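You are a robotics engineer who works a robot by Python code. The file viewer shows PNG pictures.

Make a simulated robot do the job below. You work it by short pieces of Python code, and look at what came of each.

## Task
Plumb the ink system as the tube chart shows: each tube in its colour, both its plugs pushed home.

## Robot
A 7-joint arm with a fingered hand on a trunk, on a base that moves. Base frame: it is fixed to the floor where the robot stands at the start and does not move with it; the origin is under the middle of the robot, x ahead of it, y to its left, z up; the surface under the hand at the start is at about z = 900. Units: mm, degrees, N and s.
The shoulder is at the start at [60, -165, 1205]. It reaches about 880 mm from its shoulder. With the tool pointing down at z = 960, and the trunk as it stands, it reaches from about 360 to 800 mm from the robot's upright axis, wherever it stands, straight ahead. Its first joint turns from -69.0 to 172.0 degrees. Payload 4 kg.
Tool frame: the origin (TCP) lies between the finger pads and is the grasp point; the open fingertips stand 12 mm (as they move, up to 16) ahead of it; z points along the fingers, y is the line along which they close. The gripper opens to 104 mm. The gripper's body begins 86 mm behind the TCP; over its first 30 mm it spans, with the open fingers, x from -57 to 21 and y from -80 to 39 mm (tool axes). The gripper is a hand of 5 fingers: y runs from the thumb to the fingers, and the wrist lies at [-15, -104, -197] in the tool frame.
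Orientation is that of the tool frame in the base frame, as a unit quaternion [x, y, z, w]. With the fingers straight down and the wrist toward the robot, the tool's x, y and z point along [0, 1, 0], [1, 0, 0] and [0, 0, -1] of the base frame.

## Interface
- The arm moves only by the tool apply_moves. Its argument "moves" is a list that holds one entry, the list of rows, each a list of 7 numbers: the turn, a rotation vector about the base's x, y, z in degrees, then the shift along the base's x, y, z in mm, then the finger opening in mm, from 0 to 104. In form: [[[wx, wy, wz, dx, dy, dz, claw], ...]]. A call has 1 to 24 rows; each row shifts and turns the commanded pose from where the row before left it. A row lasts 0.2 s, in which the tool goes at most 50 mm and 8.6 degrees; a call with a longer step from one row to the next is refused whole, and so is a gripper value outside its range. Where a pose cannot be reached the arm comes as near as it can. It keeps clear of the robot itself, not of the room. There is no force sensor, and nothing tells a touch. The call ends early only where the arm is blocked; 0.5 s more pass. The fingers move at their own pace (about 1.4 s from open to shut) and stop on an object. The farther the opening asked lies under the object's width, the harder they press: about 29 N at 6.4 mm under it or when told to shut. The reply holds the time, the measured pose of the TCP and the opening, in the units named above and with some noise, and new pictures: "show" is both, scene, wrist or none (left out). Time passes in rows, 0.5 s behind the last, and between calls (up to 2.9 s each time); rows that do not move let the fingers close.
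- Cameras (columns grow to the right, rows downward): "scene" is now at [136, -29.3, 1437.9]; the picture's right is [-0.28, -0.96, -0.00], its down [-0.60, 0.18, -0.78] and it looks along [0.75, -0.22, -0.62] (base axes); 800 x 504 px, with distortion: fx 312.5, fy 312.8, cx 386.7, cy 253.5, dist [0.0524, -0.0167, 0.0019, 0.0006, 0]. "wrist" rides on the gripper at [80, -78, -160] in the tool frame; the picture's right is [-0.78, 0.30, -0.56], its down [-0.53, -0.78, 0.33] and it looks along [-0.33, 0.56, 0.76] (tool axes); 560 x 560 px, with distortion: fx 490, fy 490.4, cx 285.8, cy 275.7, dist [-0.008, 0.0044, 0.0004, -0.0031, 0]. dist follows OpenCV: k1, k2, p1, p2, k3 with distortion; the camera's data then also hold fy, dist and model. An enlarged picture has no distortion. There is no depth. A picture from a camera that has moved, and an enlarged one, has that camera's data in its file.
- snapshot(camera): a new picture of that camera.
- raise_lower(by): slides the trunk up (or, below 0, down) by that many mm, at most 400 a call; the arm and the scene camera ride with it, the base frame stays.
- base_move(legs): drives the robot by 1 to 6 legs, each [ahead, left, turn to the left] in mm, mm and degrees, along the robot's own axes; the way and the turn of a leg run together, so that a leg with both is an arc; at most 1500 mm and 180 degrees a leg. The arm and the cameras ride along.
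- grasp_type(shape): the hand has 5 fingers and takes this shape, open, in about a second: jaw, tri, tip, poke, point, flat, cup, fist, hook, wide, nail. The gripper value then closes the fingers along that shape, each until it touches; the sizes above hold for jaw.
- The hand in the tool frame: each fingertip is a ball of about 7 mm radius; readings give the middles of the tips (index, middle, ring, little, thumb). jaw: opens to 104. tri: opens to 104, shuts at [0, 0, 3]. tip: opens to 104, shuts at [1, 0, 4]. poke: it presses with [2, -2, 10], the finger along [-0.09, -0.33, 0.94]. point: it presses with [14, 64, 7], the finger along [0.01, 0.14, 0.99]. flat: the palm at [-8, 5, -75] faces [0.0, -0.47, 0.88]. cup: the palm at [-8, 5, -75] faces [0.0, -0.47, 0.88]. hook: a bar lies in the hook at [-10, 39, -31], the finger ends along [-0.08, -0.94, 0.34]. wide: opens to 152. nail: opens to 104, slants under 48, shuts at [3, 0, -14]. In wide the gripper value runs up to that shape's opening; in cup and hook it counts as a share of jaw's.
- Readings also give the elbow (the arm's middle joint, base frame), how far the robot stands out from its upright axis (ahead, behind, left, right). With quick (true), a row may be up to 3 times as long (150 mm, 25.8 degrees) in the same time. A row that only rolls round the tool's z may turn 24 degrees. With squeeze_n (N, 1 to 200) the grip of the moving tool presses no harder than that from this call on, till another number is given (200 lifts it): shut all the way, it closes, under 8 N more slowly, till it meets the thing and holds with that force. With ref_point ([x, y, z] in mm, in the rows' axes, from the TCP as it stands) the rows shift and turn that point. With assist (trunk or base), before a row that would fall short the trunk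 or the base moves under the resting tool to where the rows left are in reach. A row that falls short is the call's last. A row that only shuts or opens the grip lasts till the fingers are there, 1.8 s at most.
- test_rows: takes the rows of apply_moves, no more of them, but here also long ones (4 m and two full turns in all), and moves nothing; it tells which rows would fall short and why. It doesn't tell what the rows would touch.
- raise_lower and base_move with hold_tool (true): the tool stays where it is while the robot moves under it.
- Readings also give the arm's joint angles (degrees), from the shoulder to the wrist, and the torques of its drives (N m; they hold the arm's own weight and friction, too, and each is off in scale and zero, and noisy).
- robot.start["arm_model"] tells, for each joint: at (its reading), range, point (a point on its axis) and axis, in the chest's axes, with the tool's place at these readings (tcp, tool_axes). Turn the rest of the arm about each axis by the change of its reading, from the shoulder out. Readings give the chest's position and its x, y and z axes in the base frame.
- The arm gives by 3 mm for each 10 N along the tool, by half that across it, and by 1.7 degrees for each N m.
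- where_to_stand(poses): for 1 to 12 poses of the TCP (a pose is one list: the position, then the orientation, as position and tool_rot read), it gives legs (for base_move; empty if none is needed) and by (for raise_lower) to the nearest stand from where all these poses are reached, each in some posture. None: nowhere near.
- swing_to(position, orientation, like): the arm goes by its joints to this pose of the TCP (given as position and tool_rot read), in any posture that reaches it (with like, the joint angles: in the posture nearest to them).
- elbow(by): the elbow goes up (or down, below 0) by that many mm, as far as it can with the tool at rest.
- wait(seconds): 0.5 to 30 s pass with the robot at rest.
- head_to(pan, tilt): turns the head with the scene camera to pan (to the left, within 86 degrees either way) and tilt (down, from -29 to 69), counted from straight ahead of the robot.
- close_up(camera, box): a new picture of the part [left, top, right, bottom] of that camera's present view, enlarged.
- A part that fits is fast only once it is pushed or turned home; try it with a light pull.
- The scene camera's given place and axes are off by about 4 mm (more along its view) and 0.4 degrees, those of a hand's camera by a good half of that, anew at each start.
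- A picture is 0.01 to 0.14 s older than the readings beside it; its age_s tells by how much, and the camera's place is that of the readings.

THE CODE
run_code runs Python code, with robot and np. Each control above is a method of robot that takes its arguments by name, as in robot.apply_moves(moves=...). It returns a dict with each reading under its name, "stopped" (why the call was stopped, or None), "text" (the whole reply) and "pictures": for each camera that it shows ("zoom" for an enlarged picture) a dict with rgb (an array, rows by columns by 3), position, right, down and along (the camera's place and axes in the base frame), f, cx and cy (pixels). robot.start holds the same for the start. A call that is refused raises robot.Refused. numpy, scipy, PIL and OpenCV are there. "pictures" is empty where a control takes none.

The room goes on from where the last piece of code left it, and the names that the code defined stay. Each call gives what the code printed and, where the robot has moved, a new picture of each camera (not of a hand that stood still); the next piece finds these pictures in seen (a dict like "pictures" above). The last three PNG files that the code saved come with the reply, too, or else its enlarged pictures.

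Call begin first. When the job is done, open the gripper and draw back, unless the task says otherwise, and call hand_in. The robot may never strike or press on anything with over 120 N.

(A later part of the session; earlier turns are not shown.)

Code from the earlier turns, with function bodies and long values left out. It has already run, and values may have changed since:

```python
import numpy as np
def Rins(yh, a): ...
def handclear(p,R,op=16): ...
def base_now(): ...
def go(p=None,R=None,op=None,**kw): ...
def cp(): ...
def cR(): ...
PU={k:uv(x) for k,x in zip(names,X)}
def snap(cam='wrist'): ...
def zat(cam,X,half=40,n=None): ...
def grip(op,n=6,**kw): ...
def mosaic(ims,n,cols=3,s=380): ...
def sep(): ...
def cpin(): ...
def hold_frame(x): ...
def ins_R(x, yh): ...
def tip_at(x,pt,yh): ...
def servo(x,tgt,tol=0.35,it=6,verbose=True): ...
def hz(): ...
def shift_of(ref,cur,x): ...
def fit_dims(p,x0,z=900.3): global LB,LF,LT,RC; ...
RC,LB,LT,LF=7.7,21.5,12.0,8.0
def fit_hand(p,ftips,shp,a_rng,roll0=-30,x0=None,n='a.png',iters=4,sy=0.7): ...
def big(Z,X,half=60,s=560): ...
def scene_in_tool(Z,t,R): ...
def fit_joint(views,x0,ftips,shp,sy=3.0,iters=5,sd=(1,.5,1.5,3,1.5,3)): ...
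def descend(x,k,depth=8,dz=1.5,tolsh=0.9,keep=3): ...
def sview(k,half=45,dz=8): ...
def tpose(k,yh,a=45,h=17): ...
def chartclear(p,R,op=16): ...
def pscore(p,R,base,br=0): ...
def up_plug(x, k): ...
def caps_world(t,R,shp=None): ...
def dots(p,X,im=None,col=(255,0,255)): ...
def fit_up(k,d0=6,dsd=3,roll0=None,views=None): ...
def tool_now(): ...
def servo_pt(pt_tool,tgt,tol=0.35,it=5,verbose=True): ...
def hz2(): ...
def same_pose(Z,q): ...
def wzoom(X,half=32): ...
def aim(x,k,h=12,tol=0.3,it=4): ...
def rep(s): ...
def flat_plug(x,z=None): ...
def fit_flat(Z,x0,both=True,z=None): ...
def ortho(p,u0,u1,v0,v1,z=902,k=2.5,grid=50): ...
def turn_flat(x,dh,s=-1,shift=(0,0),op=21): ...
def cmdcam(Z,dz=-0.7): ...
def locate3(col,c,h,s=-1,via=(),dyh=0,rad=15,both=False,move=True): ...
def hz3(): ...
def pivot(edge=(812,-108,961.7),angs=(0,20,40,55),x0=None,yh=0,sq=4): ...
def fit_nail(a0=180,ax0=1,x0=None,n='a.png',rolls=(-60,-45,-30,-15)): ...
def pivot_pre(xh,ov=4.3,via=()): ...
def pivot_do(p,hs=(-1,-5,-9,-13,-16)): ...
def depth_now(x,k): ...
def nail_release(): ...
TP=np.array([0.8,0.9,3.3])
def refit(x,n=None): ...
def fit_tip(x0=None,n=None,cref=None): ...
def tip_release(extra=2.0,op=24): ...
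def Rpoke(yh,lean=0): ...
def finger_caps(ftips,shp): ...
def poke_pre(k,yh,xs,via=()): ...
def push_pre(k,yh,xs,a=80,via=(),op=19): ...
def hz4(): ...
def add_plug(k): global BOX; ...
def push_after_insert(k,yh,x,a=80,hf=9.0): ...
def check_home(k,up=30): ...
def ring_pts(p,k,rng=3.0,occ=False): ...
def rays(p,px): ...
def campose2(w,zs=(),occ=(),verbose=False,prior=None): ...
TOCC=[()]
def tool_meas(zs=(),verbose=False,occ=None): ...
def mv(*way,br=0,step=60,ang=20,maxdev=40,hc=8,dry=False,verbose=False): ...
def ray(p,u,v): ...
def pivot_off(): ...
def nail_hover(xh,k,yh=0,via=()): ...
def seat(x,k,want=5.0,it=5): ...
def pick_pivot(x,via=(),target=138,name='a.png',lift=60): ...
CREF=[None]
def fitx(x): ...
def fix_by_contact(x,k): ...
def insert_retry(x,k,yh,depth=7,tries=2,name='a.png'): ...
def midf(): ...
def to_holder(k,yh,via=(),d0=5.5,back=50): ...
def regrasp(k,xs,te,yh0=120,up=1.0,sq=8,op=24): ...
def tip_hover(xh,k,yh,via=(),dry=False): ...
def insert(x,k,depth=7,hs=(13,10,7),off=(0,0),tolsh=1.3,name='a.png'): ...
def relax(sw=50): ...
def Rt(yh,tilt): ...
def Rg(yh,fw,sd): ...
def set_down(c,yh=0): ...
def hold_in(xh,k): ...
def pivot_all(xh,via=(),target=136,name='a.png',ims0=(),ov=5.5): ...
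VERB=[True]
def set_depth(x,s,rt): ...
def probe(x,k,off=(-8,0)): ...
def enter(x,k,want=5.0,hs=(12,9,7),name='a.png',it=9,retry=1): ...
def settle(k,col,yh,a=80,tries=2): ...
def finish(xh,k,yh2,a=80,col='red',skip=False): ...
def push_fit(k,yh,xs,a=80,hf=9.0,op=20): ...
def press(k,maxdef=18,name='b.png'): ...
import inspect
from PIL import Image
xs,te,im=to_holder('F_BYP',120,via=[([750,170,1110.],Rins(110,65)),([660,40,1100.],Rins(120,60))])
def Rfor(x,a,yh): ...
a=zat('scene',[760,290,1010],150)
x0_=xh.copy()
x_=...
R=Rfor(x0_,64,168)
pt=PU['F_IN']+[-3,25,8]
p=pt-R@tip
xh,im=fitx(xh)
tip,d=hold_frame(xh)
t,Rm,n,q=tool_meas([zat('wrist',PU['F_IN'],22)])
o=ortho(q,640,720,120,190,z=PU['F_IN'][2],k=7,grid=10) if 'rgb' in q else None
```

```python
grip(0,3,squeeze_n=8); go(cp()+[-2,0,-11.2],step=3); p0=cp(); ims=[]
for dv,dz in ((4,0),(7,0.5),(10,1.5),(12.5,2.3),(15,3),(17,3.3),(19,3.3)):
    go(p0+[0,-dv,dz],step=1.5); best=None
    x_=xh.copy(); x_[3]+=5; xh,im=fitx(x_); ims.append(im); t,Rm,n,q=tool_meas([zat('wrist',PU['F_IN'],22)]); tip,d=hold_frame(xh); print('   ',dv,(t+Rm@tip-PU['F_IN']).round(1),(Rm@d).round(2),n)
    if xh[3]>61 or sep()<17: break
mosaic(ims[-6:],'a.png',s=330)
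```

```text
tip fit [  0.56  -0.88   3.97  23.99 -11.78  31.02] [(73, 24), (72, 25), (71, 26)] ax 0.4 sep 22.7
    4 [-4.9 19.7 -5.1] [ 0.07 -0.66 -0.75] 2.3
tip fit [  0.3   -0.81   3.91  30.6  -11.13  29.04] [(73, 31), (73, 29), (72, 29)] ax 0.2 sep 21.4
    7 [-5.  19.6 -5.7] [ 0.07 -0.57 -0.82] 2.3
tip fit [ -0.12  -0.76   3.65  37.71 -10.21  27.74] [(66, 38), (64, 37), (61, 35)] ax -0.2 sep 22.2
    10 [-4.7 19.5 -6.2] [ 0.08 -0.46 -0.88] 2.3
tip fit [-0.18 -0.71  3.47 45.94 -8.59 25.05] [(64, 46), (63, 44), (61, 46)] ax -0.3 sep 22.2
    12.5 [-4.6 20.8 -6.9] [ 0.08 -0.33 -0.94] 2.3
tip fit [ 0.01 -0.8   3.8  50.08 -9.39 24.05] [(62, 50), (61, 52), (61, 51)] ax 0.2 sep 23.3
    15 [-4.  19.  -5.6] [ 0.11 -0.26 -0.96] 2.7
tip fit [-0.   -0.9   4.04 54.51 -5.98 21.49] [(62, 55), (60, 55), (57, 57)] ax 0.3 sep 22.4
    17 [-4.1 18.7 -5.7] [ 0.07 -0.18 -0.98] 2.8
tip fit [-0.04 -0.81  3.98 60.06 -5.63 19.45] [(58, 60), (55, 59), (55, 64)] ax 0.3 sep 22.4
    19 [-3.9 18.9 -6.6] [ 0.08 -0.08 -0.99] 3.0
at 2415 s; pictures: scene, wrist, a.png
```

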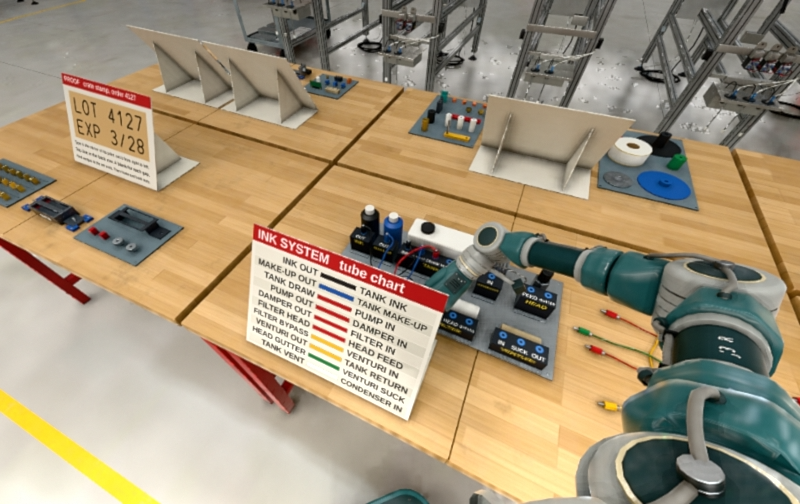

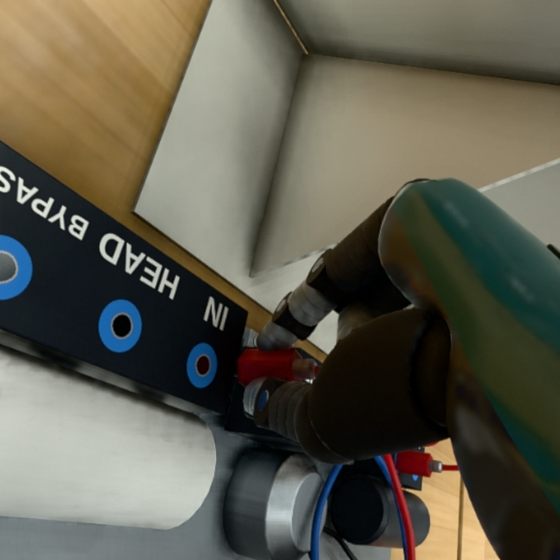

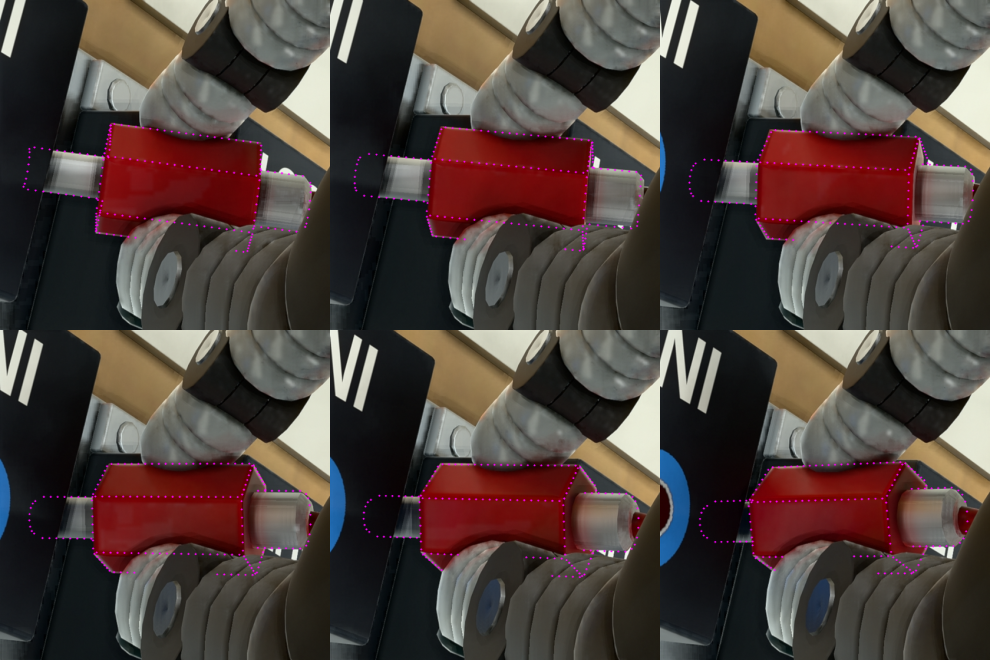

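```python
go(cp()+[0,4,4],step=2); go(cp()+[0,0,20],step=6); xh,im=fitx(xh)
t,Rm,n,q=tool_meas(); r_=t+Rm@hold_frame(xh)[0]-q['position']; r_/=np.linalg.norm(r_); xh=set_depth(xh,2.0,Rm.T@r_)
k='F_BYP'; p,R=tip_at(xh,PU[k]+[0,0,16],172); print(pscore(p,R,base_now()))
mv((p+[0,0,8],R)); xh,im=fitx(xh); p,R=tip_at(xh,PU[k]+[0,0,15],172); go(p,R,step=5); VERB[0]=False
xh,ok=enter(xh,k,want=4.5); print(ok,xh,sep())
```

```text
tip fit [ 0.41 -1.02  4.54 52.42 -4.31 22.77] [(69, 52), (68, 53), (66, 53)] ax 0.9 sep 22.4
17.448495833549373
plan n 2 cost 52 dev 3 clear 34 minjm 12 qend [  13.   70.  -36.   78.  130.  -77. -160.]
tip fit [-0.27 -0.25  6.17 48.54 -5.76 22.27] [(56, 49), (55, 48), (52, 48)] ax 0.7 sep 22.4
 bias [ 2.02 -0.68 -2.42] sd [0.07 0.18 0.32] n 4.1 tilt [-0.09 -0.1 ]
  h 4 [ 0.07 -1.29  5.16] 3.5
  h 3 [-0.04  0.33  4.27] 3.4
  tip [ 0.37 -1.25  0.24] depth 0.2 tilt [-0.3 -2.1] slip 0.4 defl 1.8 3.2
  rim
 bias [ 1.66 -0.68 -2.07] sd [0.26 0.57 0.21] n 4.3 tilt [0.06 0.01]
  h 4 [ 0.25 -0.9   4.47] 4.1
  h 3 [-0.8  -0.01  3.58] 4.1
  h 2.2 [ 0.05 -0.42  2.83] 4.1
  tip [ 0.07 -0.35 -0.83] depth 0.9 tilt [-0.7  0.3] slip 0.1 defl 1.0 3.6
  tip [ 0.31 -1.13 -1.61] depth 1.9 tilt [ 1.4 -1.8] slip 0.6 defl 1.1 3.5
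  tip [ 0.29 -1.09 -2.37] depth 2.6 tilt [0.6 0. ] slip 0.8 defl 1.5 3.4
  tip [-0.02 -0.14 -2.69] depth 2.7 tilt [-0.1  1.3] slip 1.1 defl 2.3 3.3
  tip [-0.1  -0.04 -4.25] depth 4.3 tilt [-0.2  0.9] slip 1.2 defl 2.1 3.1
  tip [ 0.44 -1.51 -4.51] depth 4.8 tilt [ 1.4 -2.9] slip 1.3 defl 3.0 3.1
True [-1.68 -0.05  6.04 40.92 -8.65 28.9 ] 21.8
at 2455 s; pictures: scene, wrist, a.png
```

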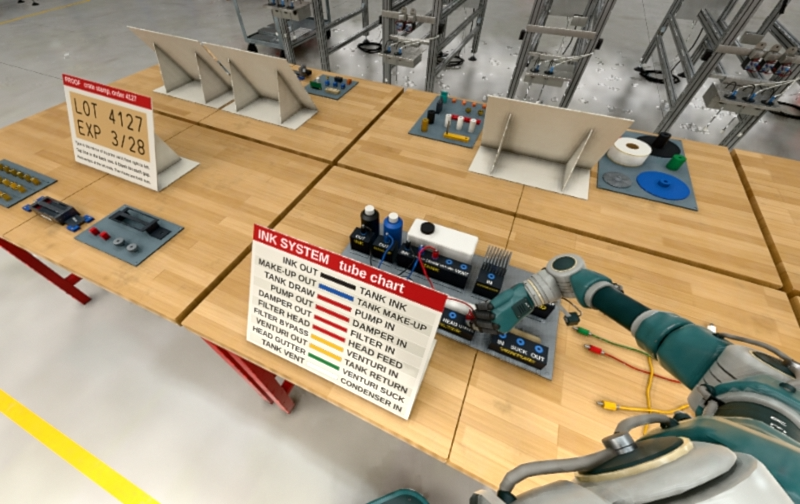

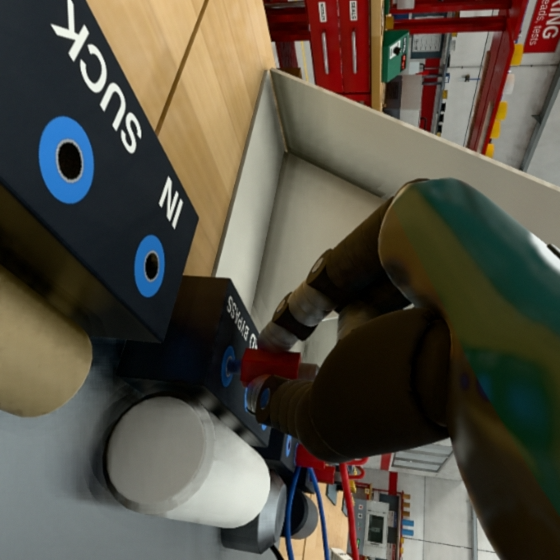

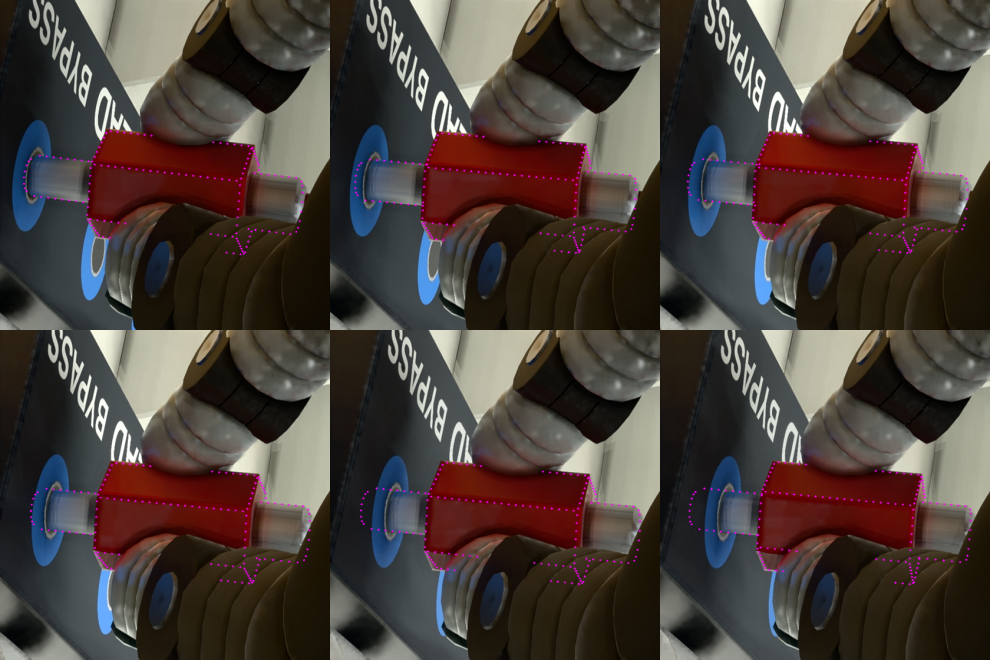

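```python
TOCC[0]=(k,); go(cp()+[0,0,-1.2],step=1); go(cp()+[0,0,3.5]); grip(17,5); grip(26,3); ims=[snap()['rgb']]
go(cp()-cR()[:,2]*22,step=5); ims.append(snap()['rgb']); go(cp()-cR()[:,2]*20,step=5); ims.append(snap()['rgb']); mosaic(ims,'a.png',s=500)
a=zat('scene',[700,70,990],110); Image.fromarray(a['rgb']).save('b.png')
```

```text
at 2461 s; pictures: scene, wrist, a.png, b.png
```

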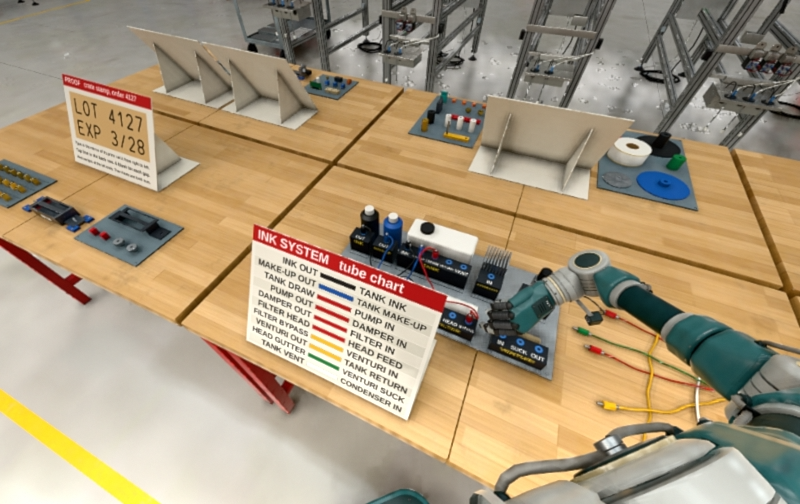

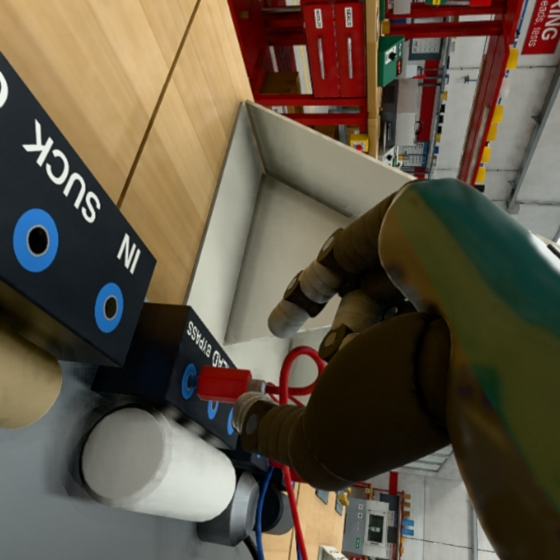

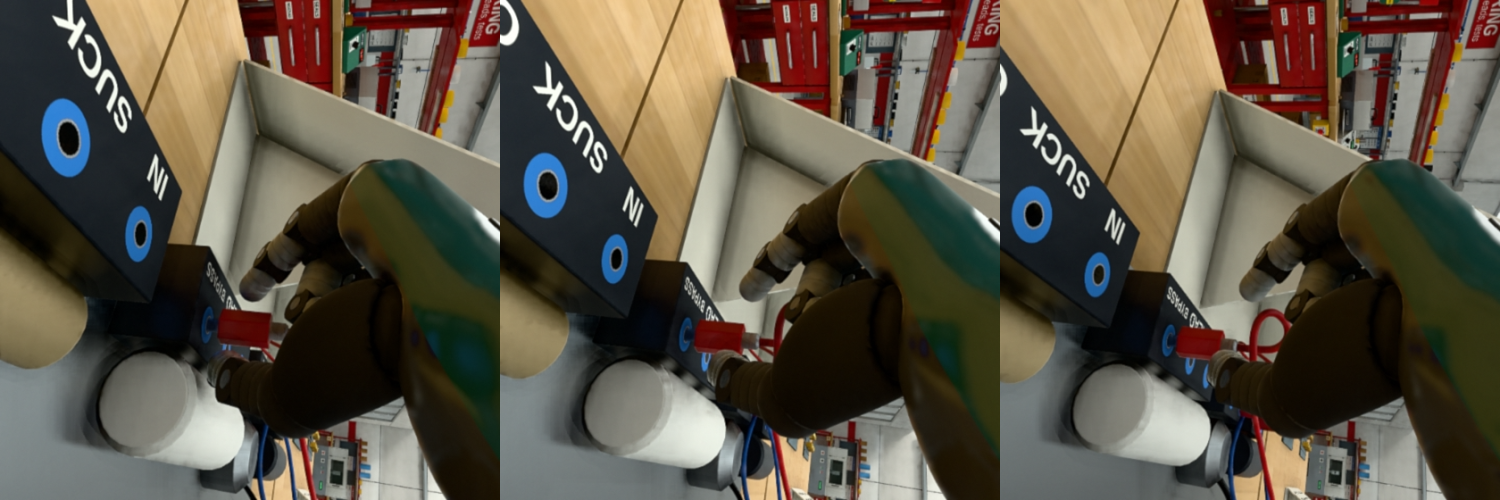

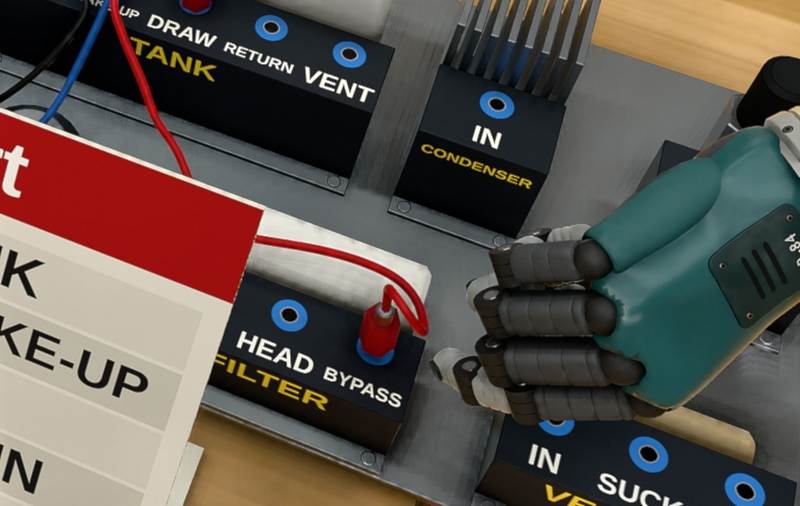

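```python
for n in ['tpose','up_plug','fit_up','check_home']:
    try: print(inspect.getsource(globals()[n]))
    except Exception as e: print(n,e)
go(cp()+[0,-15,40],step=12)
xs,te,im=to_holder('F_BYP',85,via=[([665,-10,1060.],Rins(140,60)),([640,10,1060.],Rins(100,60))],d0=5); Image.fromarray(im).save('a.png'); print(xs,te)
```

```text
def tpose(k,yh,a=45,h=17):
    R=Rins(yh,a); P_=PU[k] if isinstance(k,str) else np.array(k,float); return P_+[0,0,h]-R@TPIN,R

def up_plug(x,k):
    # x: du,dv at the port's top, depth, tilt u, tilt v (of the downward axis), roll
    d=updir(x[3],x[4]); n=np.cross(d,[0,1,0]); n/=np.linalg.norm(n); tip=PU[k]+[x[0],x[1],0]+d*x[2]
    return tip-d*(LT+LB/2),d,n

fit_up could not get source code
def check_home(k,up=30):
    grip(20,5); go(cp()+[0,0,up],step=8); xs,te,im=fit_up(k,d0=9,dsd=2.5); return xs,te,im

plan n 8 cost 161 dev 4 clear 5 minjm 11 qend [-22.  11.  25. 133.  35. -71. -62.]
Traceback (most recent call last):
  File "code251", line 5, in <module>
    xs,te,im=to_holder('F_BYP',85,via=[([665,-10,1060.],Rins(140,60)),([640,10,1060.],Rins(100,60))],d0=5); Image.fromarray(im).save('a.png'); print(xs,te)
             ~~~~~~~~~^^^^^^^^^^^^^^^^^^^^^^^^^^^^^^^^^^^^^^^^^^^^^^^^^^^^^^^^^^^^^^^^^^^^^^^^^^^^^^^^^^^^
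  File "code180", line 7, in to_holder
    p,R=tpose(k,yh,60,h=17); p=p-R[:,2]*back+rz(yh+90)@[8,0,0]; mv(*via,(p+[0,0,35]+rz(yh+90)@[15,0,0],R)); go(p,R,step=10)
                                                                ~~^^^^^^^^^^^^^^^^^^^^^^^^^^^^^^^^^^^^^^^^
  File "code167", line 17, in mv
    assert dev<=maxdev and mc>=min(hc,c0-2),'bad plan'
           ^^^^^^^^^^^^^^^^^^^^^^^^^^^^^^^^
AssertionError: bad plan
at 2464 s; pictures: scene, wrist
```

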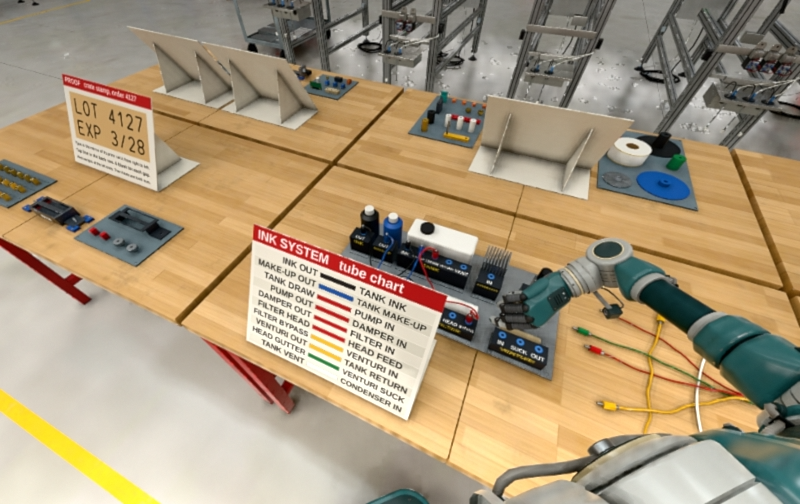

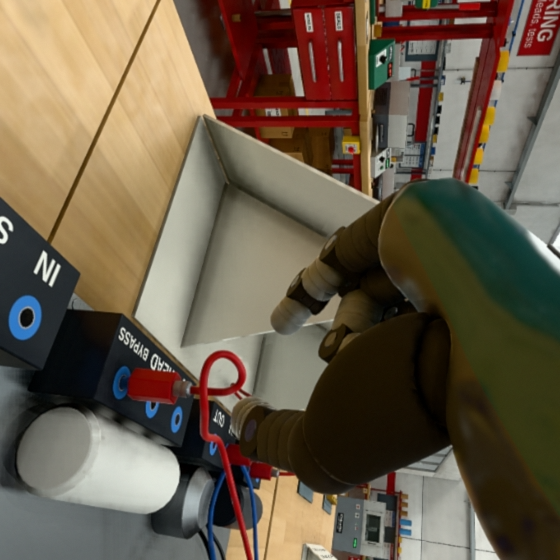

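```python
def flat_yh(xs,near): return near+((150-xs[5]-near+30)%60-30)
def spin(k,xs,yh1,dyh,a=60,up=1.0,sq=5,op=24):
    TOCC[0]=(k,); R=Rins(yh1,a); c,d,n_=up_plug(xs,k); c=c+[0,0,up]; B=[]; b=np.zeros(3); grip(op,3); ims=[]
    for s in (30,18,8):
        go(c-R@TP-R[:,2]*s-b,R,step=7); t,Rm,n,q=tool_meas([zat('wrist',PU[k],25)])
        if n>=0.7: B.append(t+Rm@TP-(cp()+R@TP)); b=np.mean(B,0)
    go(c-R@TP-b,step=3); grip(0,7,squeeze_n=sq); print(' b',b,len(B),'sep',sep()); ims.append(hz4()['rgb'])
    c=np.array([PU[k][0],PU[k][1],c[2]])
    for yh in np.linspace(yh1,yh1+dyh,int(np.ceil(abs(dyh)/15))+1)[1:]:
        R=Rins(yh,a); go(c-R@TP-b,R,step=5); Zm=hz4(); t,Rm,n,q=tool_meas([Zm]); e=t+Rm@TP-c; ims.append(Zm['rgb']); print('  ',round(yh),e.round(1),n,round(sep(),1))
        if n>0.7: b=b+0.4*np.clip(e,-2,2)
    grip(17,5); grip(26,3); go(cp()-cR()[:,2]*45,step=8); mosaic(ims[-6:],'b.png',s=330)
xs,te,im=to_holder('F_BYP',112,via=[([665,-10,1050.],Rins(140,60))],d0=5); Image.fromarray(im).save('a.png'); print(xs,te,flat_yh(xs,112))
```

```text
plan n 4 cost 79 dev 10 clear 46 minjm 20 qend [-30.  31.  29. 124.  70. -68. -85.]
standing F_BYP [-0.2   0.13  5.39  2.13 -2.91 30.29] [65, 63, 37, 37] rings 5.4 tool err [ 0.34  0.8  -1.78]
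[-0.2   0.13  5.39  2.13 -2.91 30.29] [ 0.34  0.8  -1.78] 119.71438495379826
at 2472 s; pictures: scene, wrist, a.png
```

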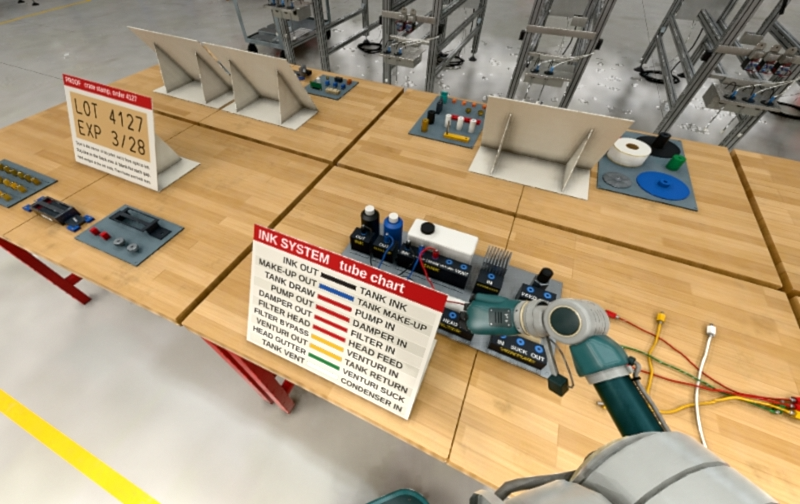

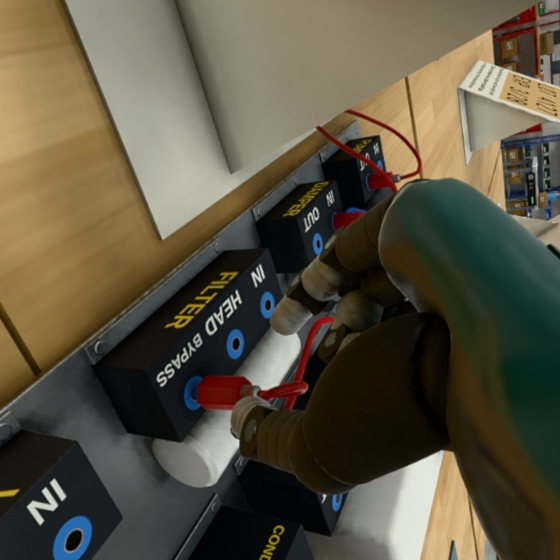

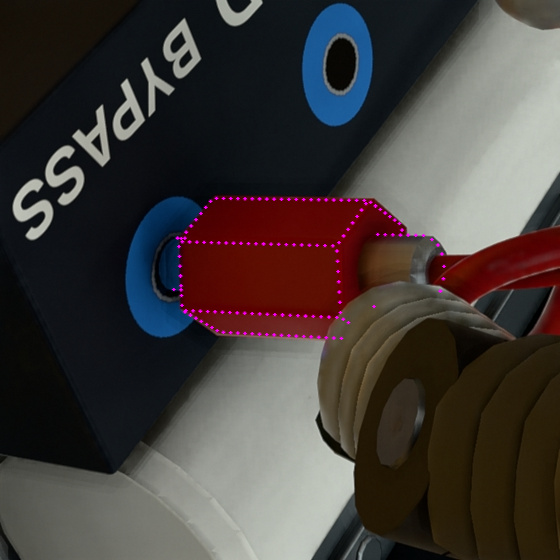

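```python
spin('F_BYP',xs,119,50)
xs,te,im=fit_up('F_BYP',d0=5.3); Image.fromarray(im).save('a.png'); print(flat_yh(xs,112))
```

```text
b [ 0.38 -0.52 -1.  ] 3 sep 23.8
   132 [-0.6 -0.3 -0.3] 2.4 23.7
   144 [ 0.2 -0.3  0.3] 2.7 23.6
   156 [ 0.7 -0.1  0.3] 2.0 23.6
   169 [1.8 0.4 0.4] 1.7 25.1
standing F_BYP [ 0.21  0.32  4.78 -4.91 -8.14  1.83] [69, 68, 66, 65] rings 2.1 tool err [ 2.41  0.48 -0.2 ]
88.16718745169908
at 2487 s; pictures: scene, wrist, b.png, a.png
```

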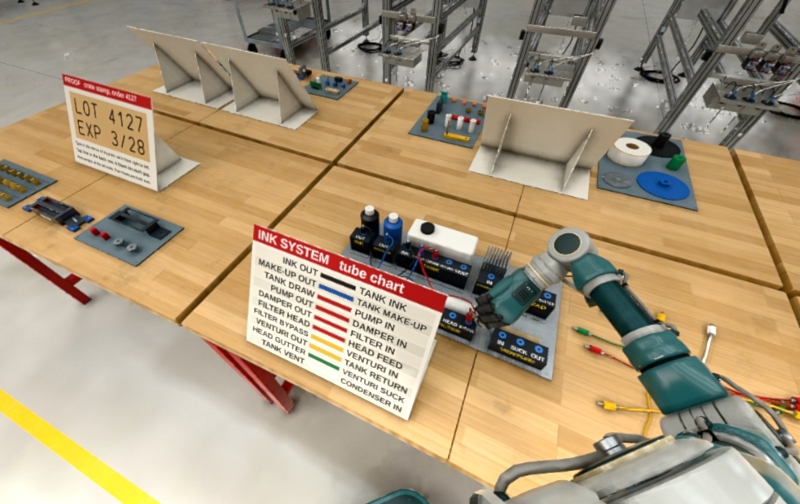

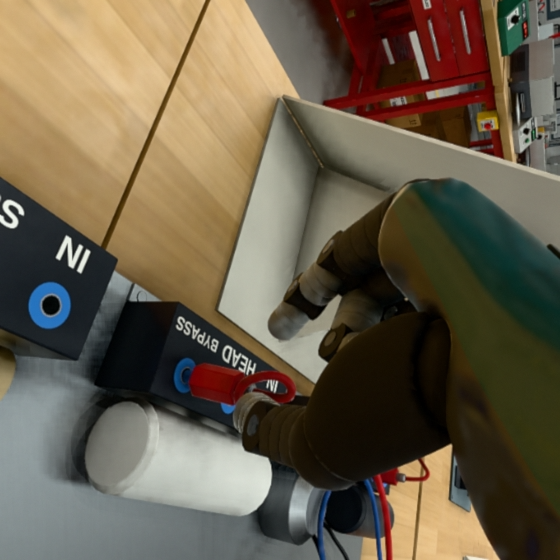

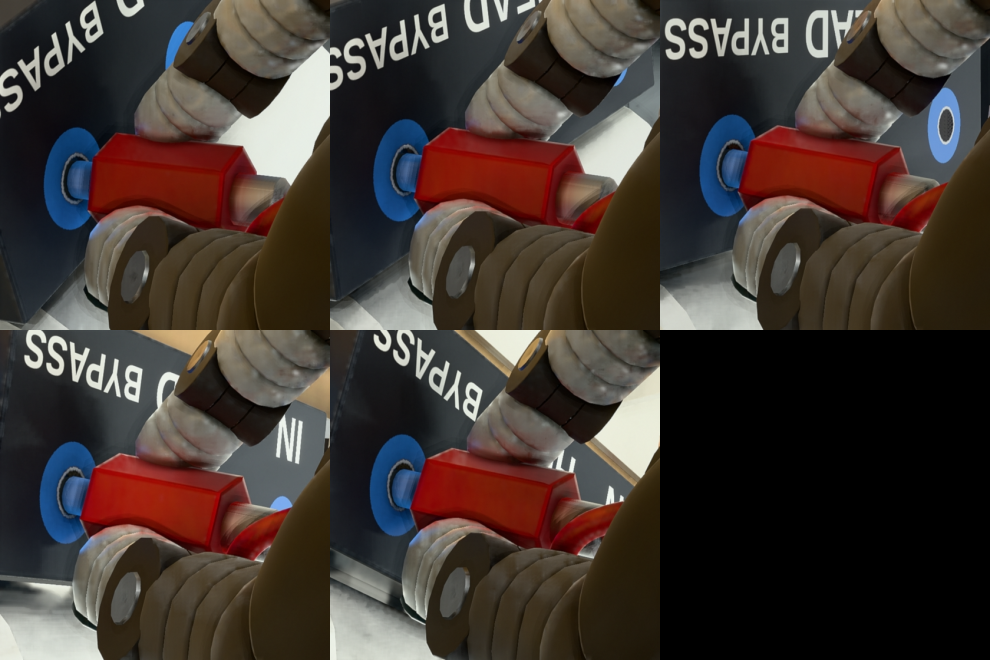

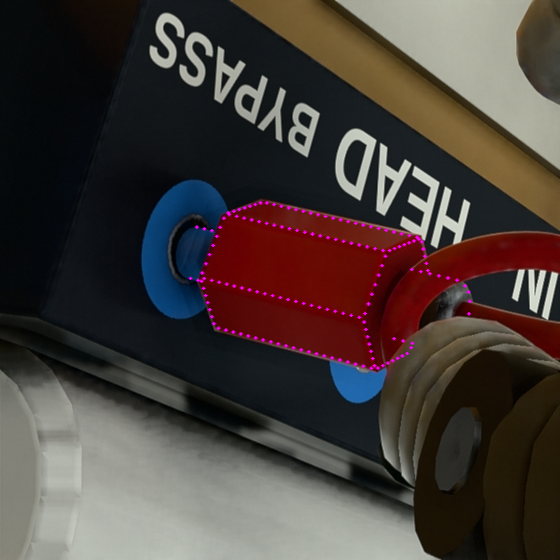

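```python
go(cp()-cR()[:,2]*25+[0,-15,10],step=10)
a=zat('scene',[700,70,985],80); Image.fromarray(a['rgb']).save('b.png'); a=zat('wrist',[680,66,975],60); Image.fromarray(a['rgb']).save('a.png')
```

```text
at 2489 s; pictures: scene, wrist, b.png, a.png
```

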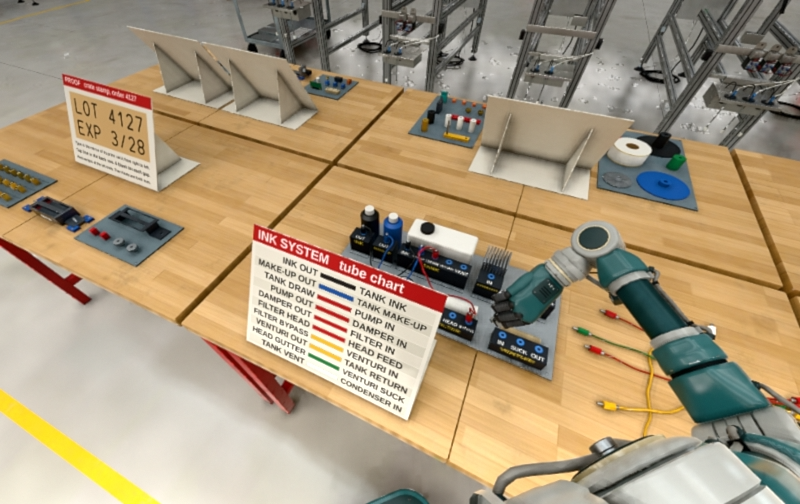

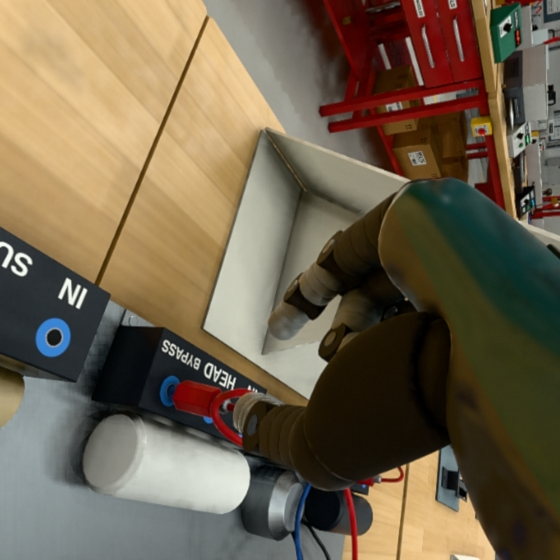

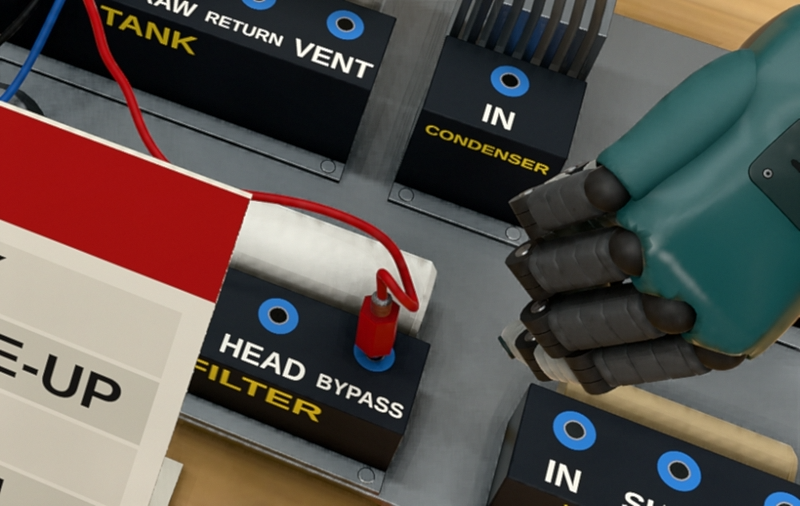

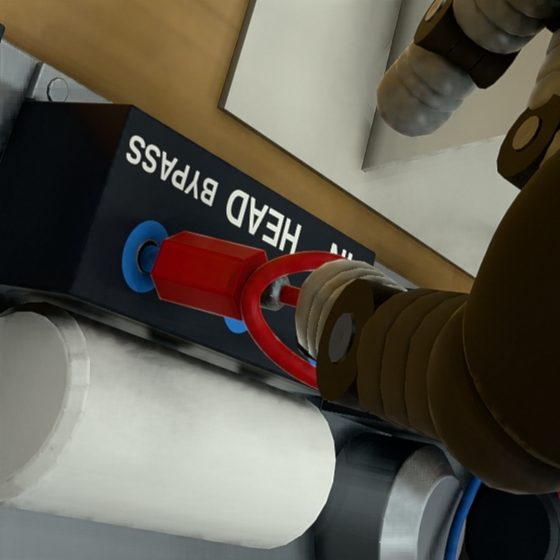

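```python
k='F_BYP'
for yh in (80,88,95):
    R=Rins(yh,60); p=PU[k]+[0,0,16]-R@TP
    print(yh,[(s,round(pscore(p-R[:,2]*s,R,base_now())),handclear(p-R[:,2]*s,R,26).min().round()) for s in (0,18,30,45)])
R=Rins(100,60); p=PU[k]+[0,0,16]-R@TP-R[:,2]*48+[-6,0,0]
mv(([665,10,1040.],Rins(135,60)),(p,R))
xs,te,im=fit_up(k,d0=5.0); Image.fromarray(im).save('a.png'); print(flat_yh(xs,95))
```

```text
80 [(0, 28, np.float64(9.0)), (18, 24, np.float64(25.0)), (30, 22, np.float64(22.0)), (45, 19, np.float64(16.0))]
88 [(0, 30, np.float64(9.0)), (18, 26, np.float64(25.0)), (30, 24, np.float64(24.0)), (45, 21, np.float64(19.0))]
95 [(0, 30, np.float64(9.0)), (18, 28, np.float64(25.0)), (30, 26, np.float64(28.0)), (45, 23, np.float64(25.0))]
plan n 4 cost 46 dev 4 clear 29 minjm 22 qend [-21.  14.  30. 121.  53. -71. -84.]
standing F_BYP [-0.04  0.16  3.37 -0.49 -4.46 61.09] [58, 53, 52, 52] rings 5.0 tool err [-0.89 -0.27 -0.6 ]
88.91033751104823
at 2494 s; pictures: scene, wrist, a.png
```

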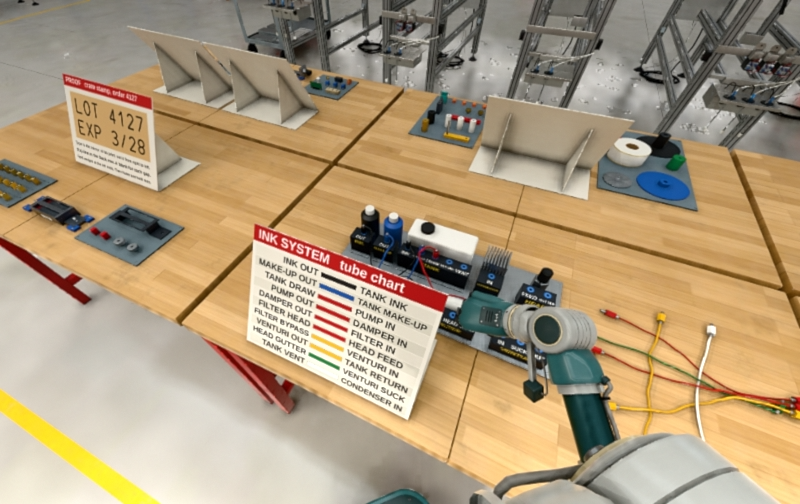

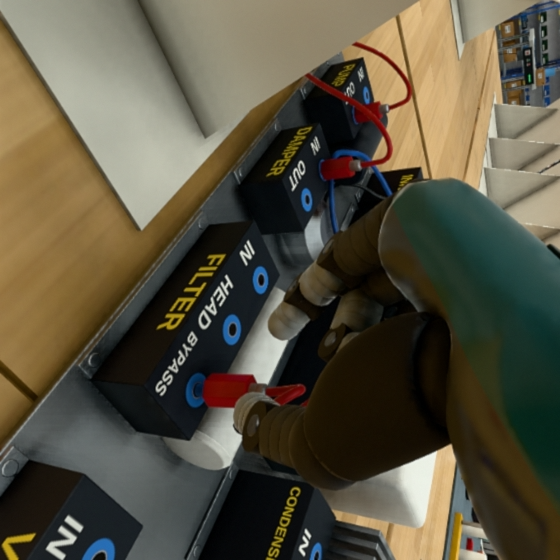

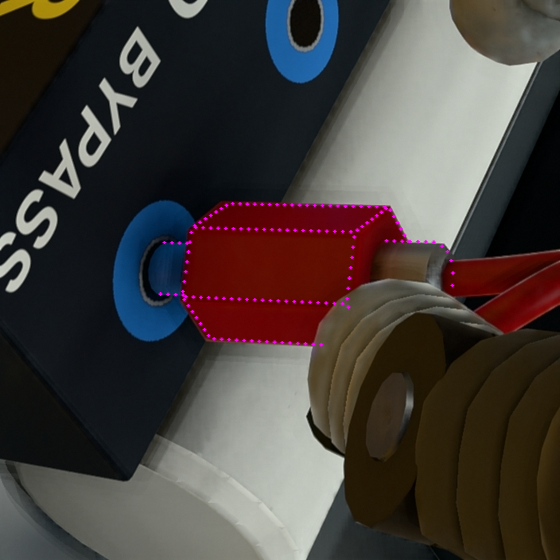

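```python
def spin(k,xs,yh1,dyh,a=60,up=0.5,sq=7,op=24,dep=6.0):
    TOCC[0]=(k,); R=Rins(yh1,a); c,d,n_=up_plug(xs,k); c=c+[0,0,up]; B=[]; b=np.zeros(3); grip(op,3); ims=[]
    for s in (30,18,8):
        go(c-R@TP-R[:,2]*s-b,R,step=7); t,Rm,n,q=tool_meas([zat('wrist',PU[k],25)])
        if n>=0.7: B.append(t+Rm@TP-(cp()+R@TP)); b=np.mean(B,0)
    go(c-R@TP-b,step=3); grip(0,7,squeeze_n=sq); print(' b',b,len(B),'sep',sep()); ims.append(hz4()['rgb'])
    assert 20<sep()<27.5
    c=PU[k]+[0,0,LT+LB/2-dep+up]; b0=b.copy()
    for yh in np.linspace(yh1,yh1+dyh,int(np.ceil(abs(dyh)/15))+1)[1:]:
        R=Rins(yh,a); go(c-R@TP-b,R,step=5); Zm=hz4(); t,Rm,n,q=tool_meas([Zm]); e=t+Rm@TP-c; ims.append(Zm['rgb']); print('  ',round(yh),e.round(1),n,round(sep(),1))
        if n>0.7: b=b+0.4*np.clip(e,-2,2); b[2]=min(b[2],b0[2]+1.5)
    grip(17,5); grip(26,3); go(cp()-cR()[:,2]*45,step=8); mosaic(ims[-6:],'b.png',s=330)
spin('F_BYP',xs,88,80)
go(cp()+[0,-15,10],step=10); a=zat('scene',[700,70,985],80); Image.fromarray(a['rgb']).save('c.png')
xs,te,im=fit_up('F_BYP',d0=5.3); Image.fromarray(im).save('a.png'); print(flat_yh(xs,100))
```

```text
b [-1.66  0.35  0.29] 3 sep 22.9
   101 [0.3 0.7 1.9] 4.4 22.9
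   115 [ 0.1 -0.3  1.6] 5.2 24.7
   128 [ 0.3 -0.2  0.9] 2.9 24.7
   141 [ 1.4 -0.7  0.3] 2.7 23.3
   155 [ 1.1 -0.3 -0.3] 2.1 23.3
   168 [ 1.7 -0.5 -0.4] 1.7 21.9
standing F_BYP [-0.11  0.3   6.52 -1.89 -0.57 52.22] [58, 58, 58, 58] rings 1.9 tool err [ 2.    1.82 -1.34]
97.7830573188152
at 2511 s; pictures: scene, wrist, b.png, c.png, a.png
```

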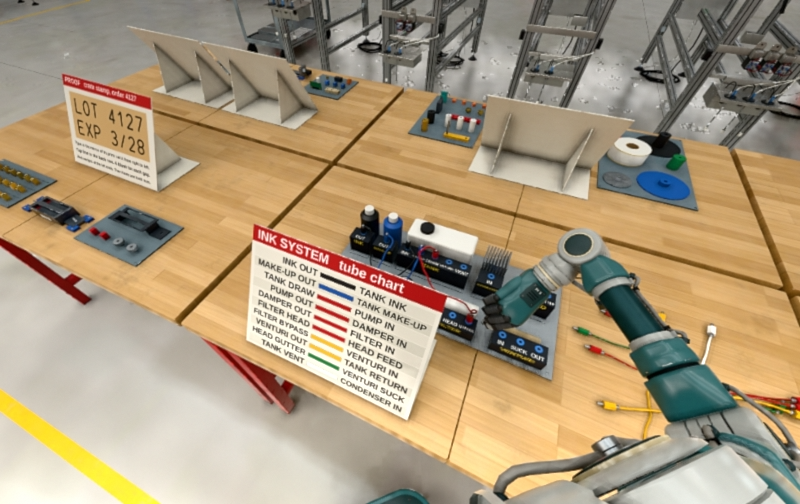

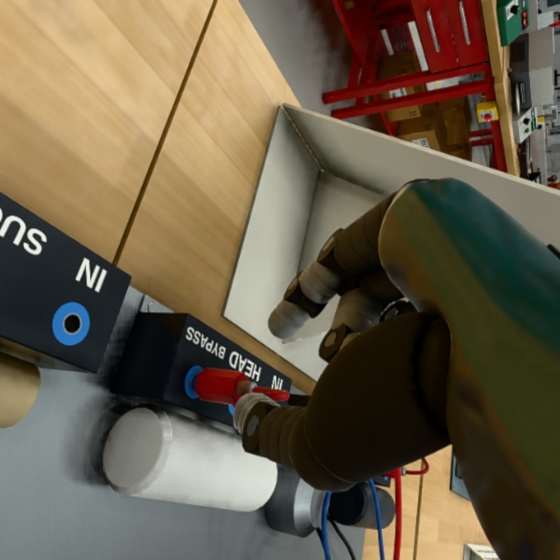

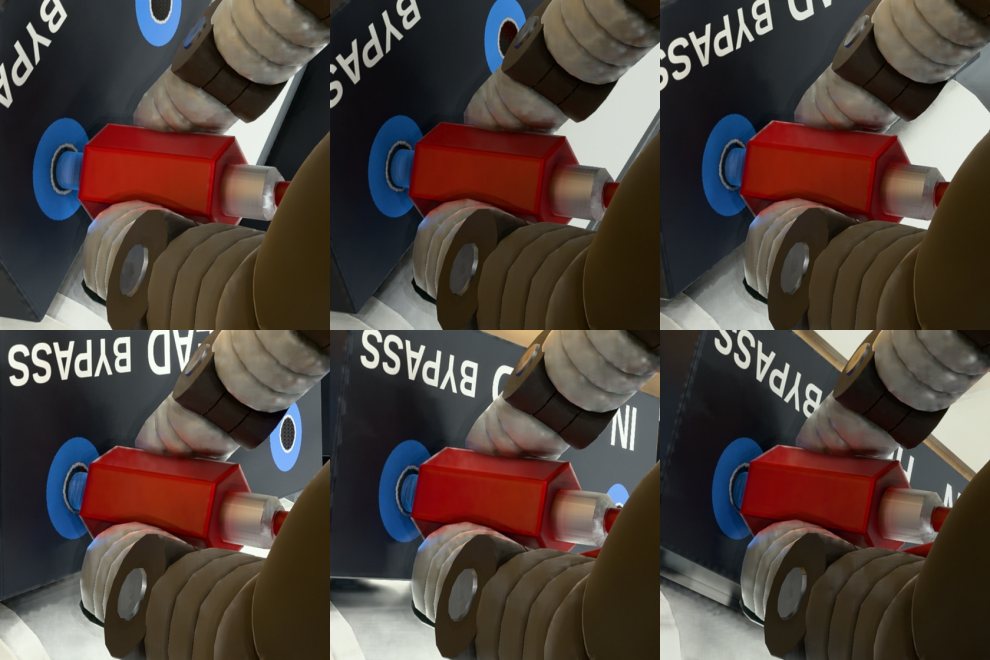

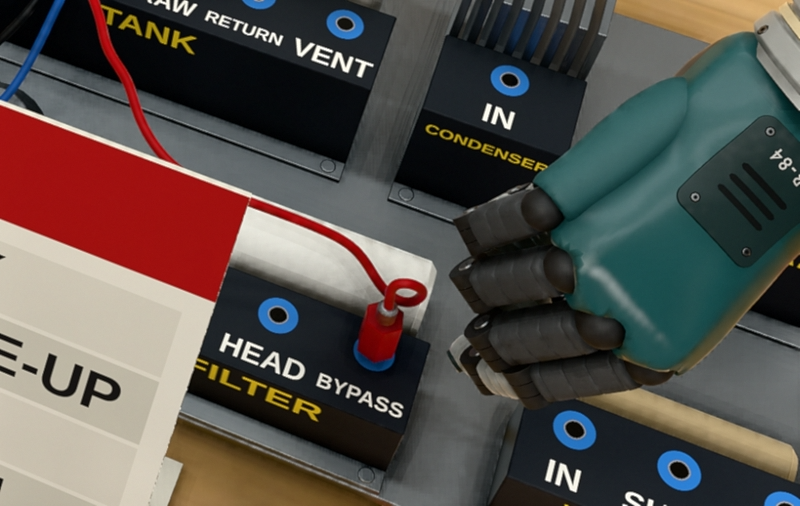

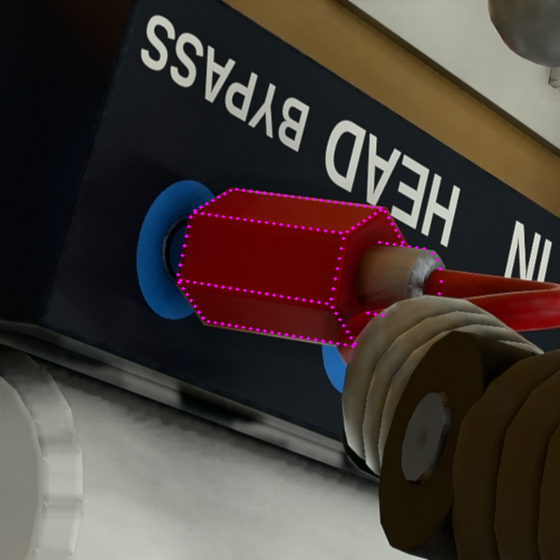

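```python
R=Rins(100,60); p=PU[k]+[0,0,16]-R@TP-R[:,2]*48+[-6,0,0]
mv(([665,10,1040.],Rins(135,60)),(p,R)); CREF[0]=None
xs,te,im=fit_up(k,d0=6.0); print(flat_yh(xs,100)); VERB[0]=True
xh,ims=regrasp(k,xs,te,yh0=100,sq=9); print(xh,sep()); mosaic([im]+ims[-2:],'a.png')
```

```text
plan n 4 cost 47 dev 3 clear 29 minjm 23 qend [-21.  14.  29. 121.  53. -71. -84.]
standing F_BYP [-0.21 -0.06  6.18  0.12 -1.75 46.42] [67, 67, 64, 60] rings 4.9 tool err [-0.57 -0.53 -0.73]
103.58383617341232
standing F_BYP [ 0.1   0.03  5.95  1.37  0.06 48.4 ] [89, 89, 88, 88] rings 4.1 tool err [-0.6  0.8 -1.3]
 off [ 1.03 -1.18  0.  ]
 yh 104 b [ 0.39 -0.07 -0.66] 4 sep 26.0 22.5 10.9
tip fit [ 1.28  0.79  4.02 59.59 -1.57 35.94] [(72, 60), (72, 60), (71, 60), (71, 59), (68, 60)] ax 0.9 sep 22.5
 out [ 0.72 -1.8  14.41] [-0.31 -1.72] 5.2
[ 1.28  0.79  4.02 59.59 -1.57 35.94] 22.5
at 2527 s; pictures: scene, wrist, a.png
```

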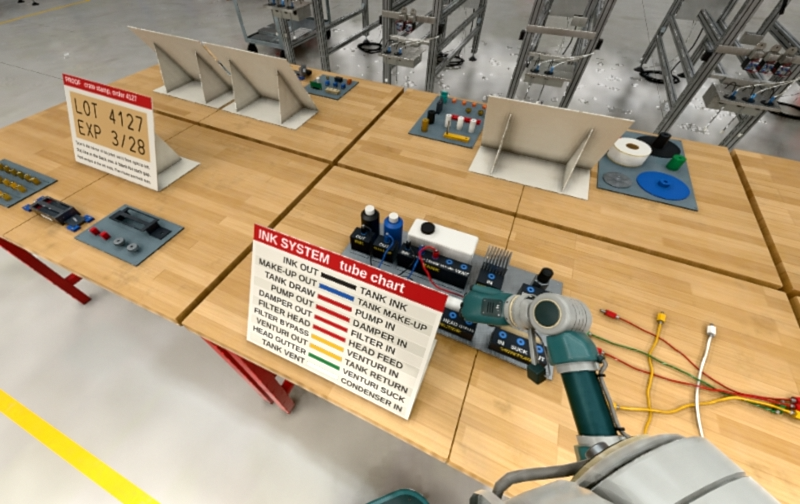

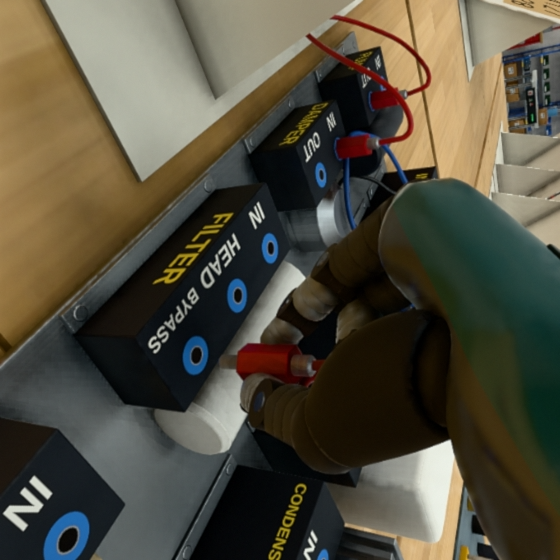

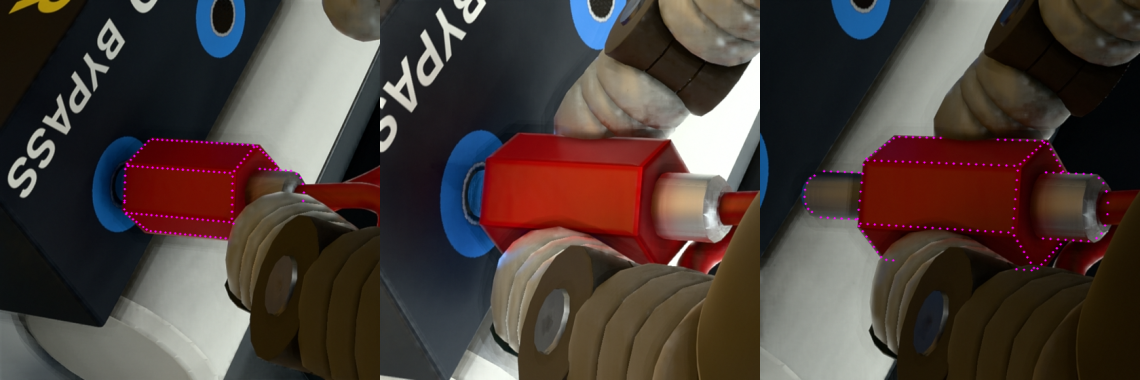

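```python
mv(*[(np.array(w[:3],float),ins_R(xh,w[3])) for w in [(700,80,1060,120),(745,200,1090,140),(740,330,1080,152)]]); xh,im0=fitx(xh)
assert xh[3]>50
xh,im=tip_hover(xh,'P_IN',155,via=[(705,390,1060,155)]); mosaic([im0,im],'a.png'); print(xh,sep())
```

```text
plan n 8 cost 32 dev 1 clear 41 minjm 30 qend [  42.   32.  -22.   69.   83.  -83. -110.]
tip fit [ 1.23  1.16  3.95 58.23 -2.36 35.4 ] [(75, 58), (75, 55), (74, 58)] ax 0.8 sep 24.9
 score 23 clear 5.8
plan n 3 cost 24 dev 3 clear 37 minjm 40 qend [  53.   34.  -63.   63.  108.  -57. -115.]
tip fit [ 1.07  0.8   3.8  55.96 -4.   36.32] [(65, 56), (64, 56), (61, 58)] ax 0.6 sep 23.9
[ 1.07  0.8   3.8  55.96 -4.   36.32] 23.9
at 2545 s; pictures: scene, wrist, a.png
```

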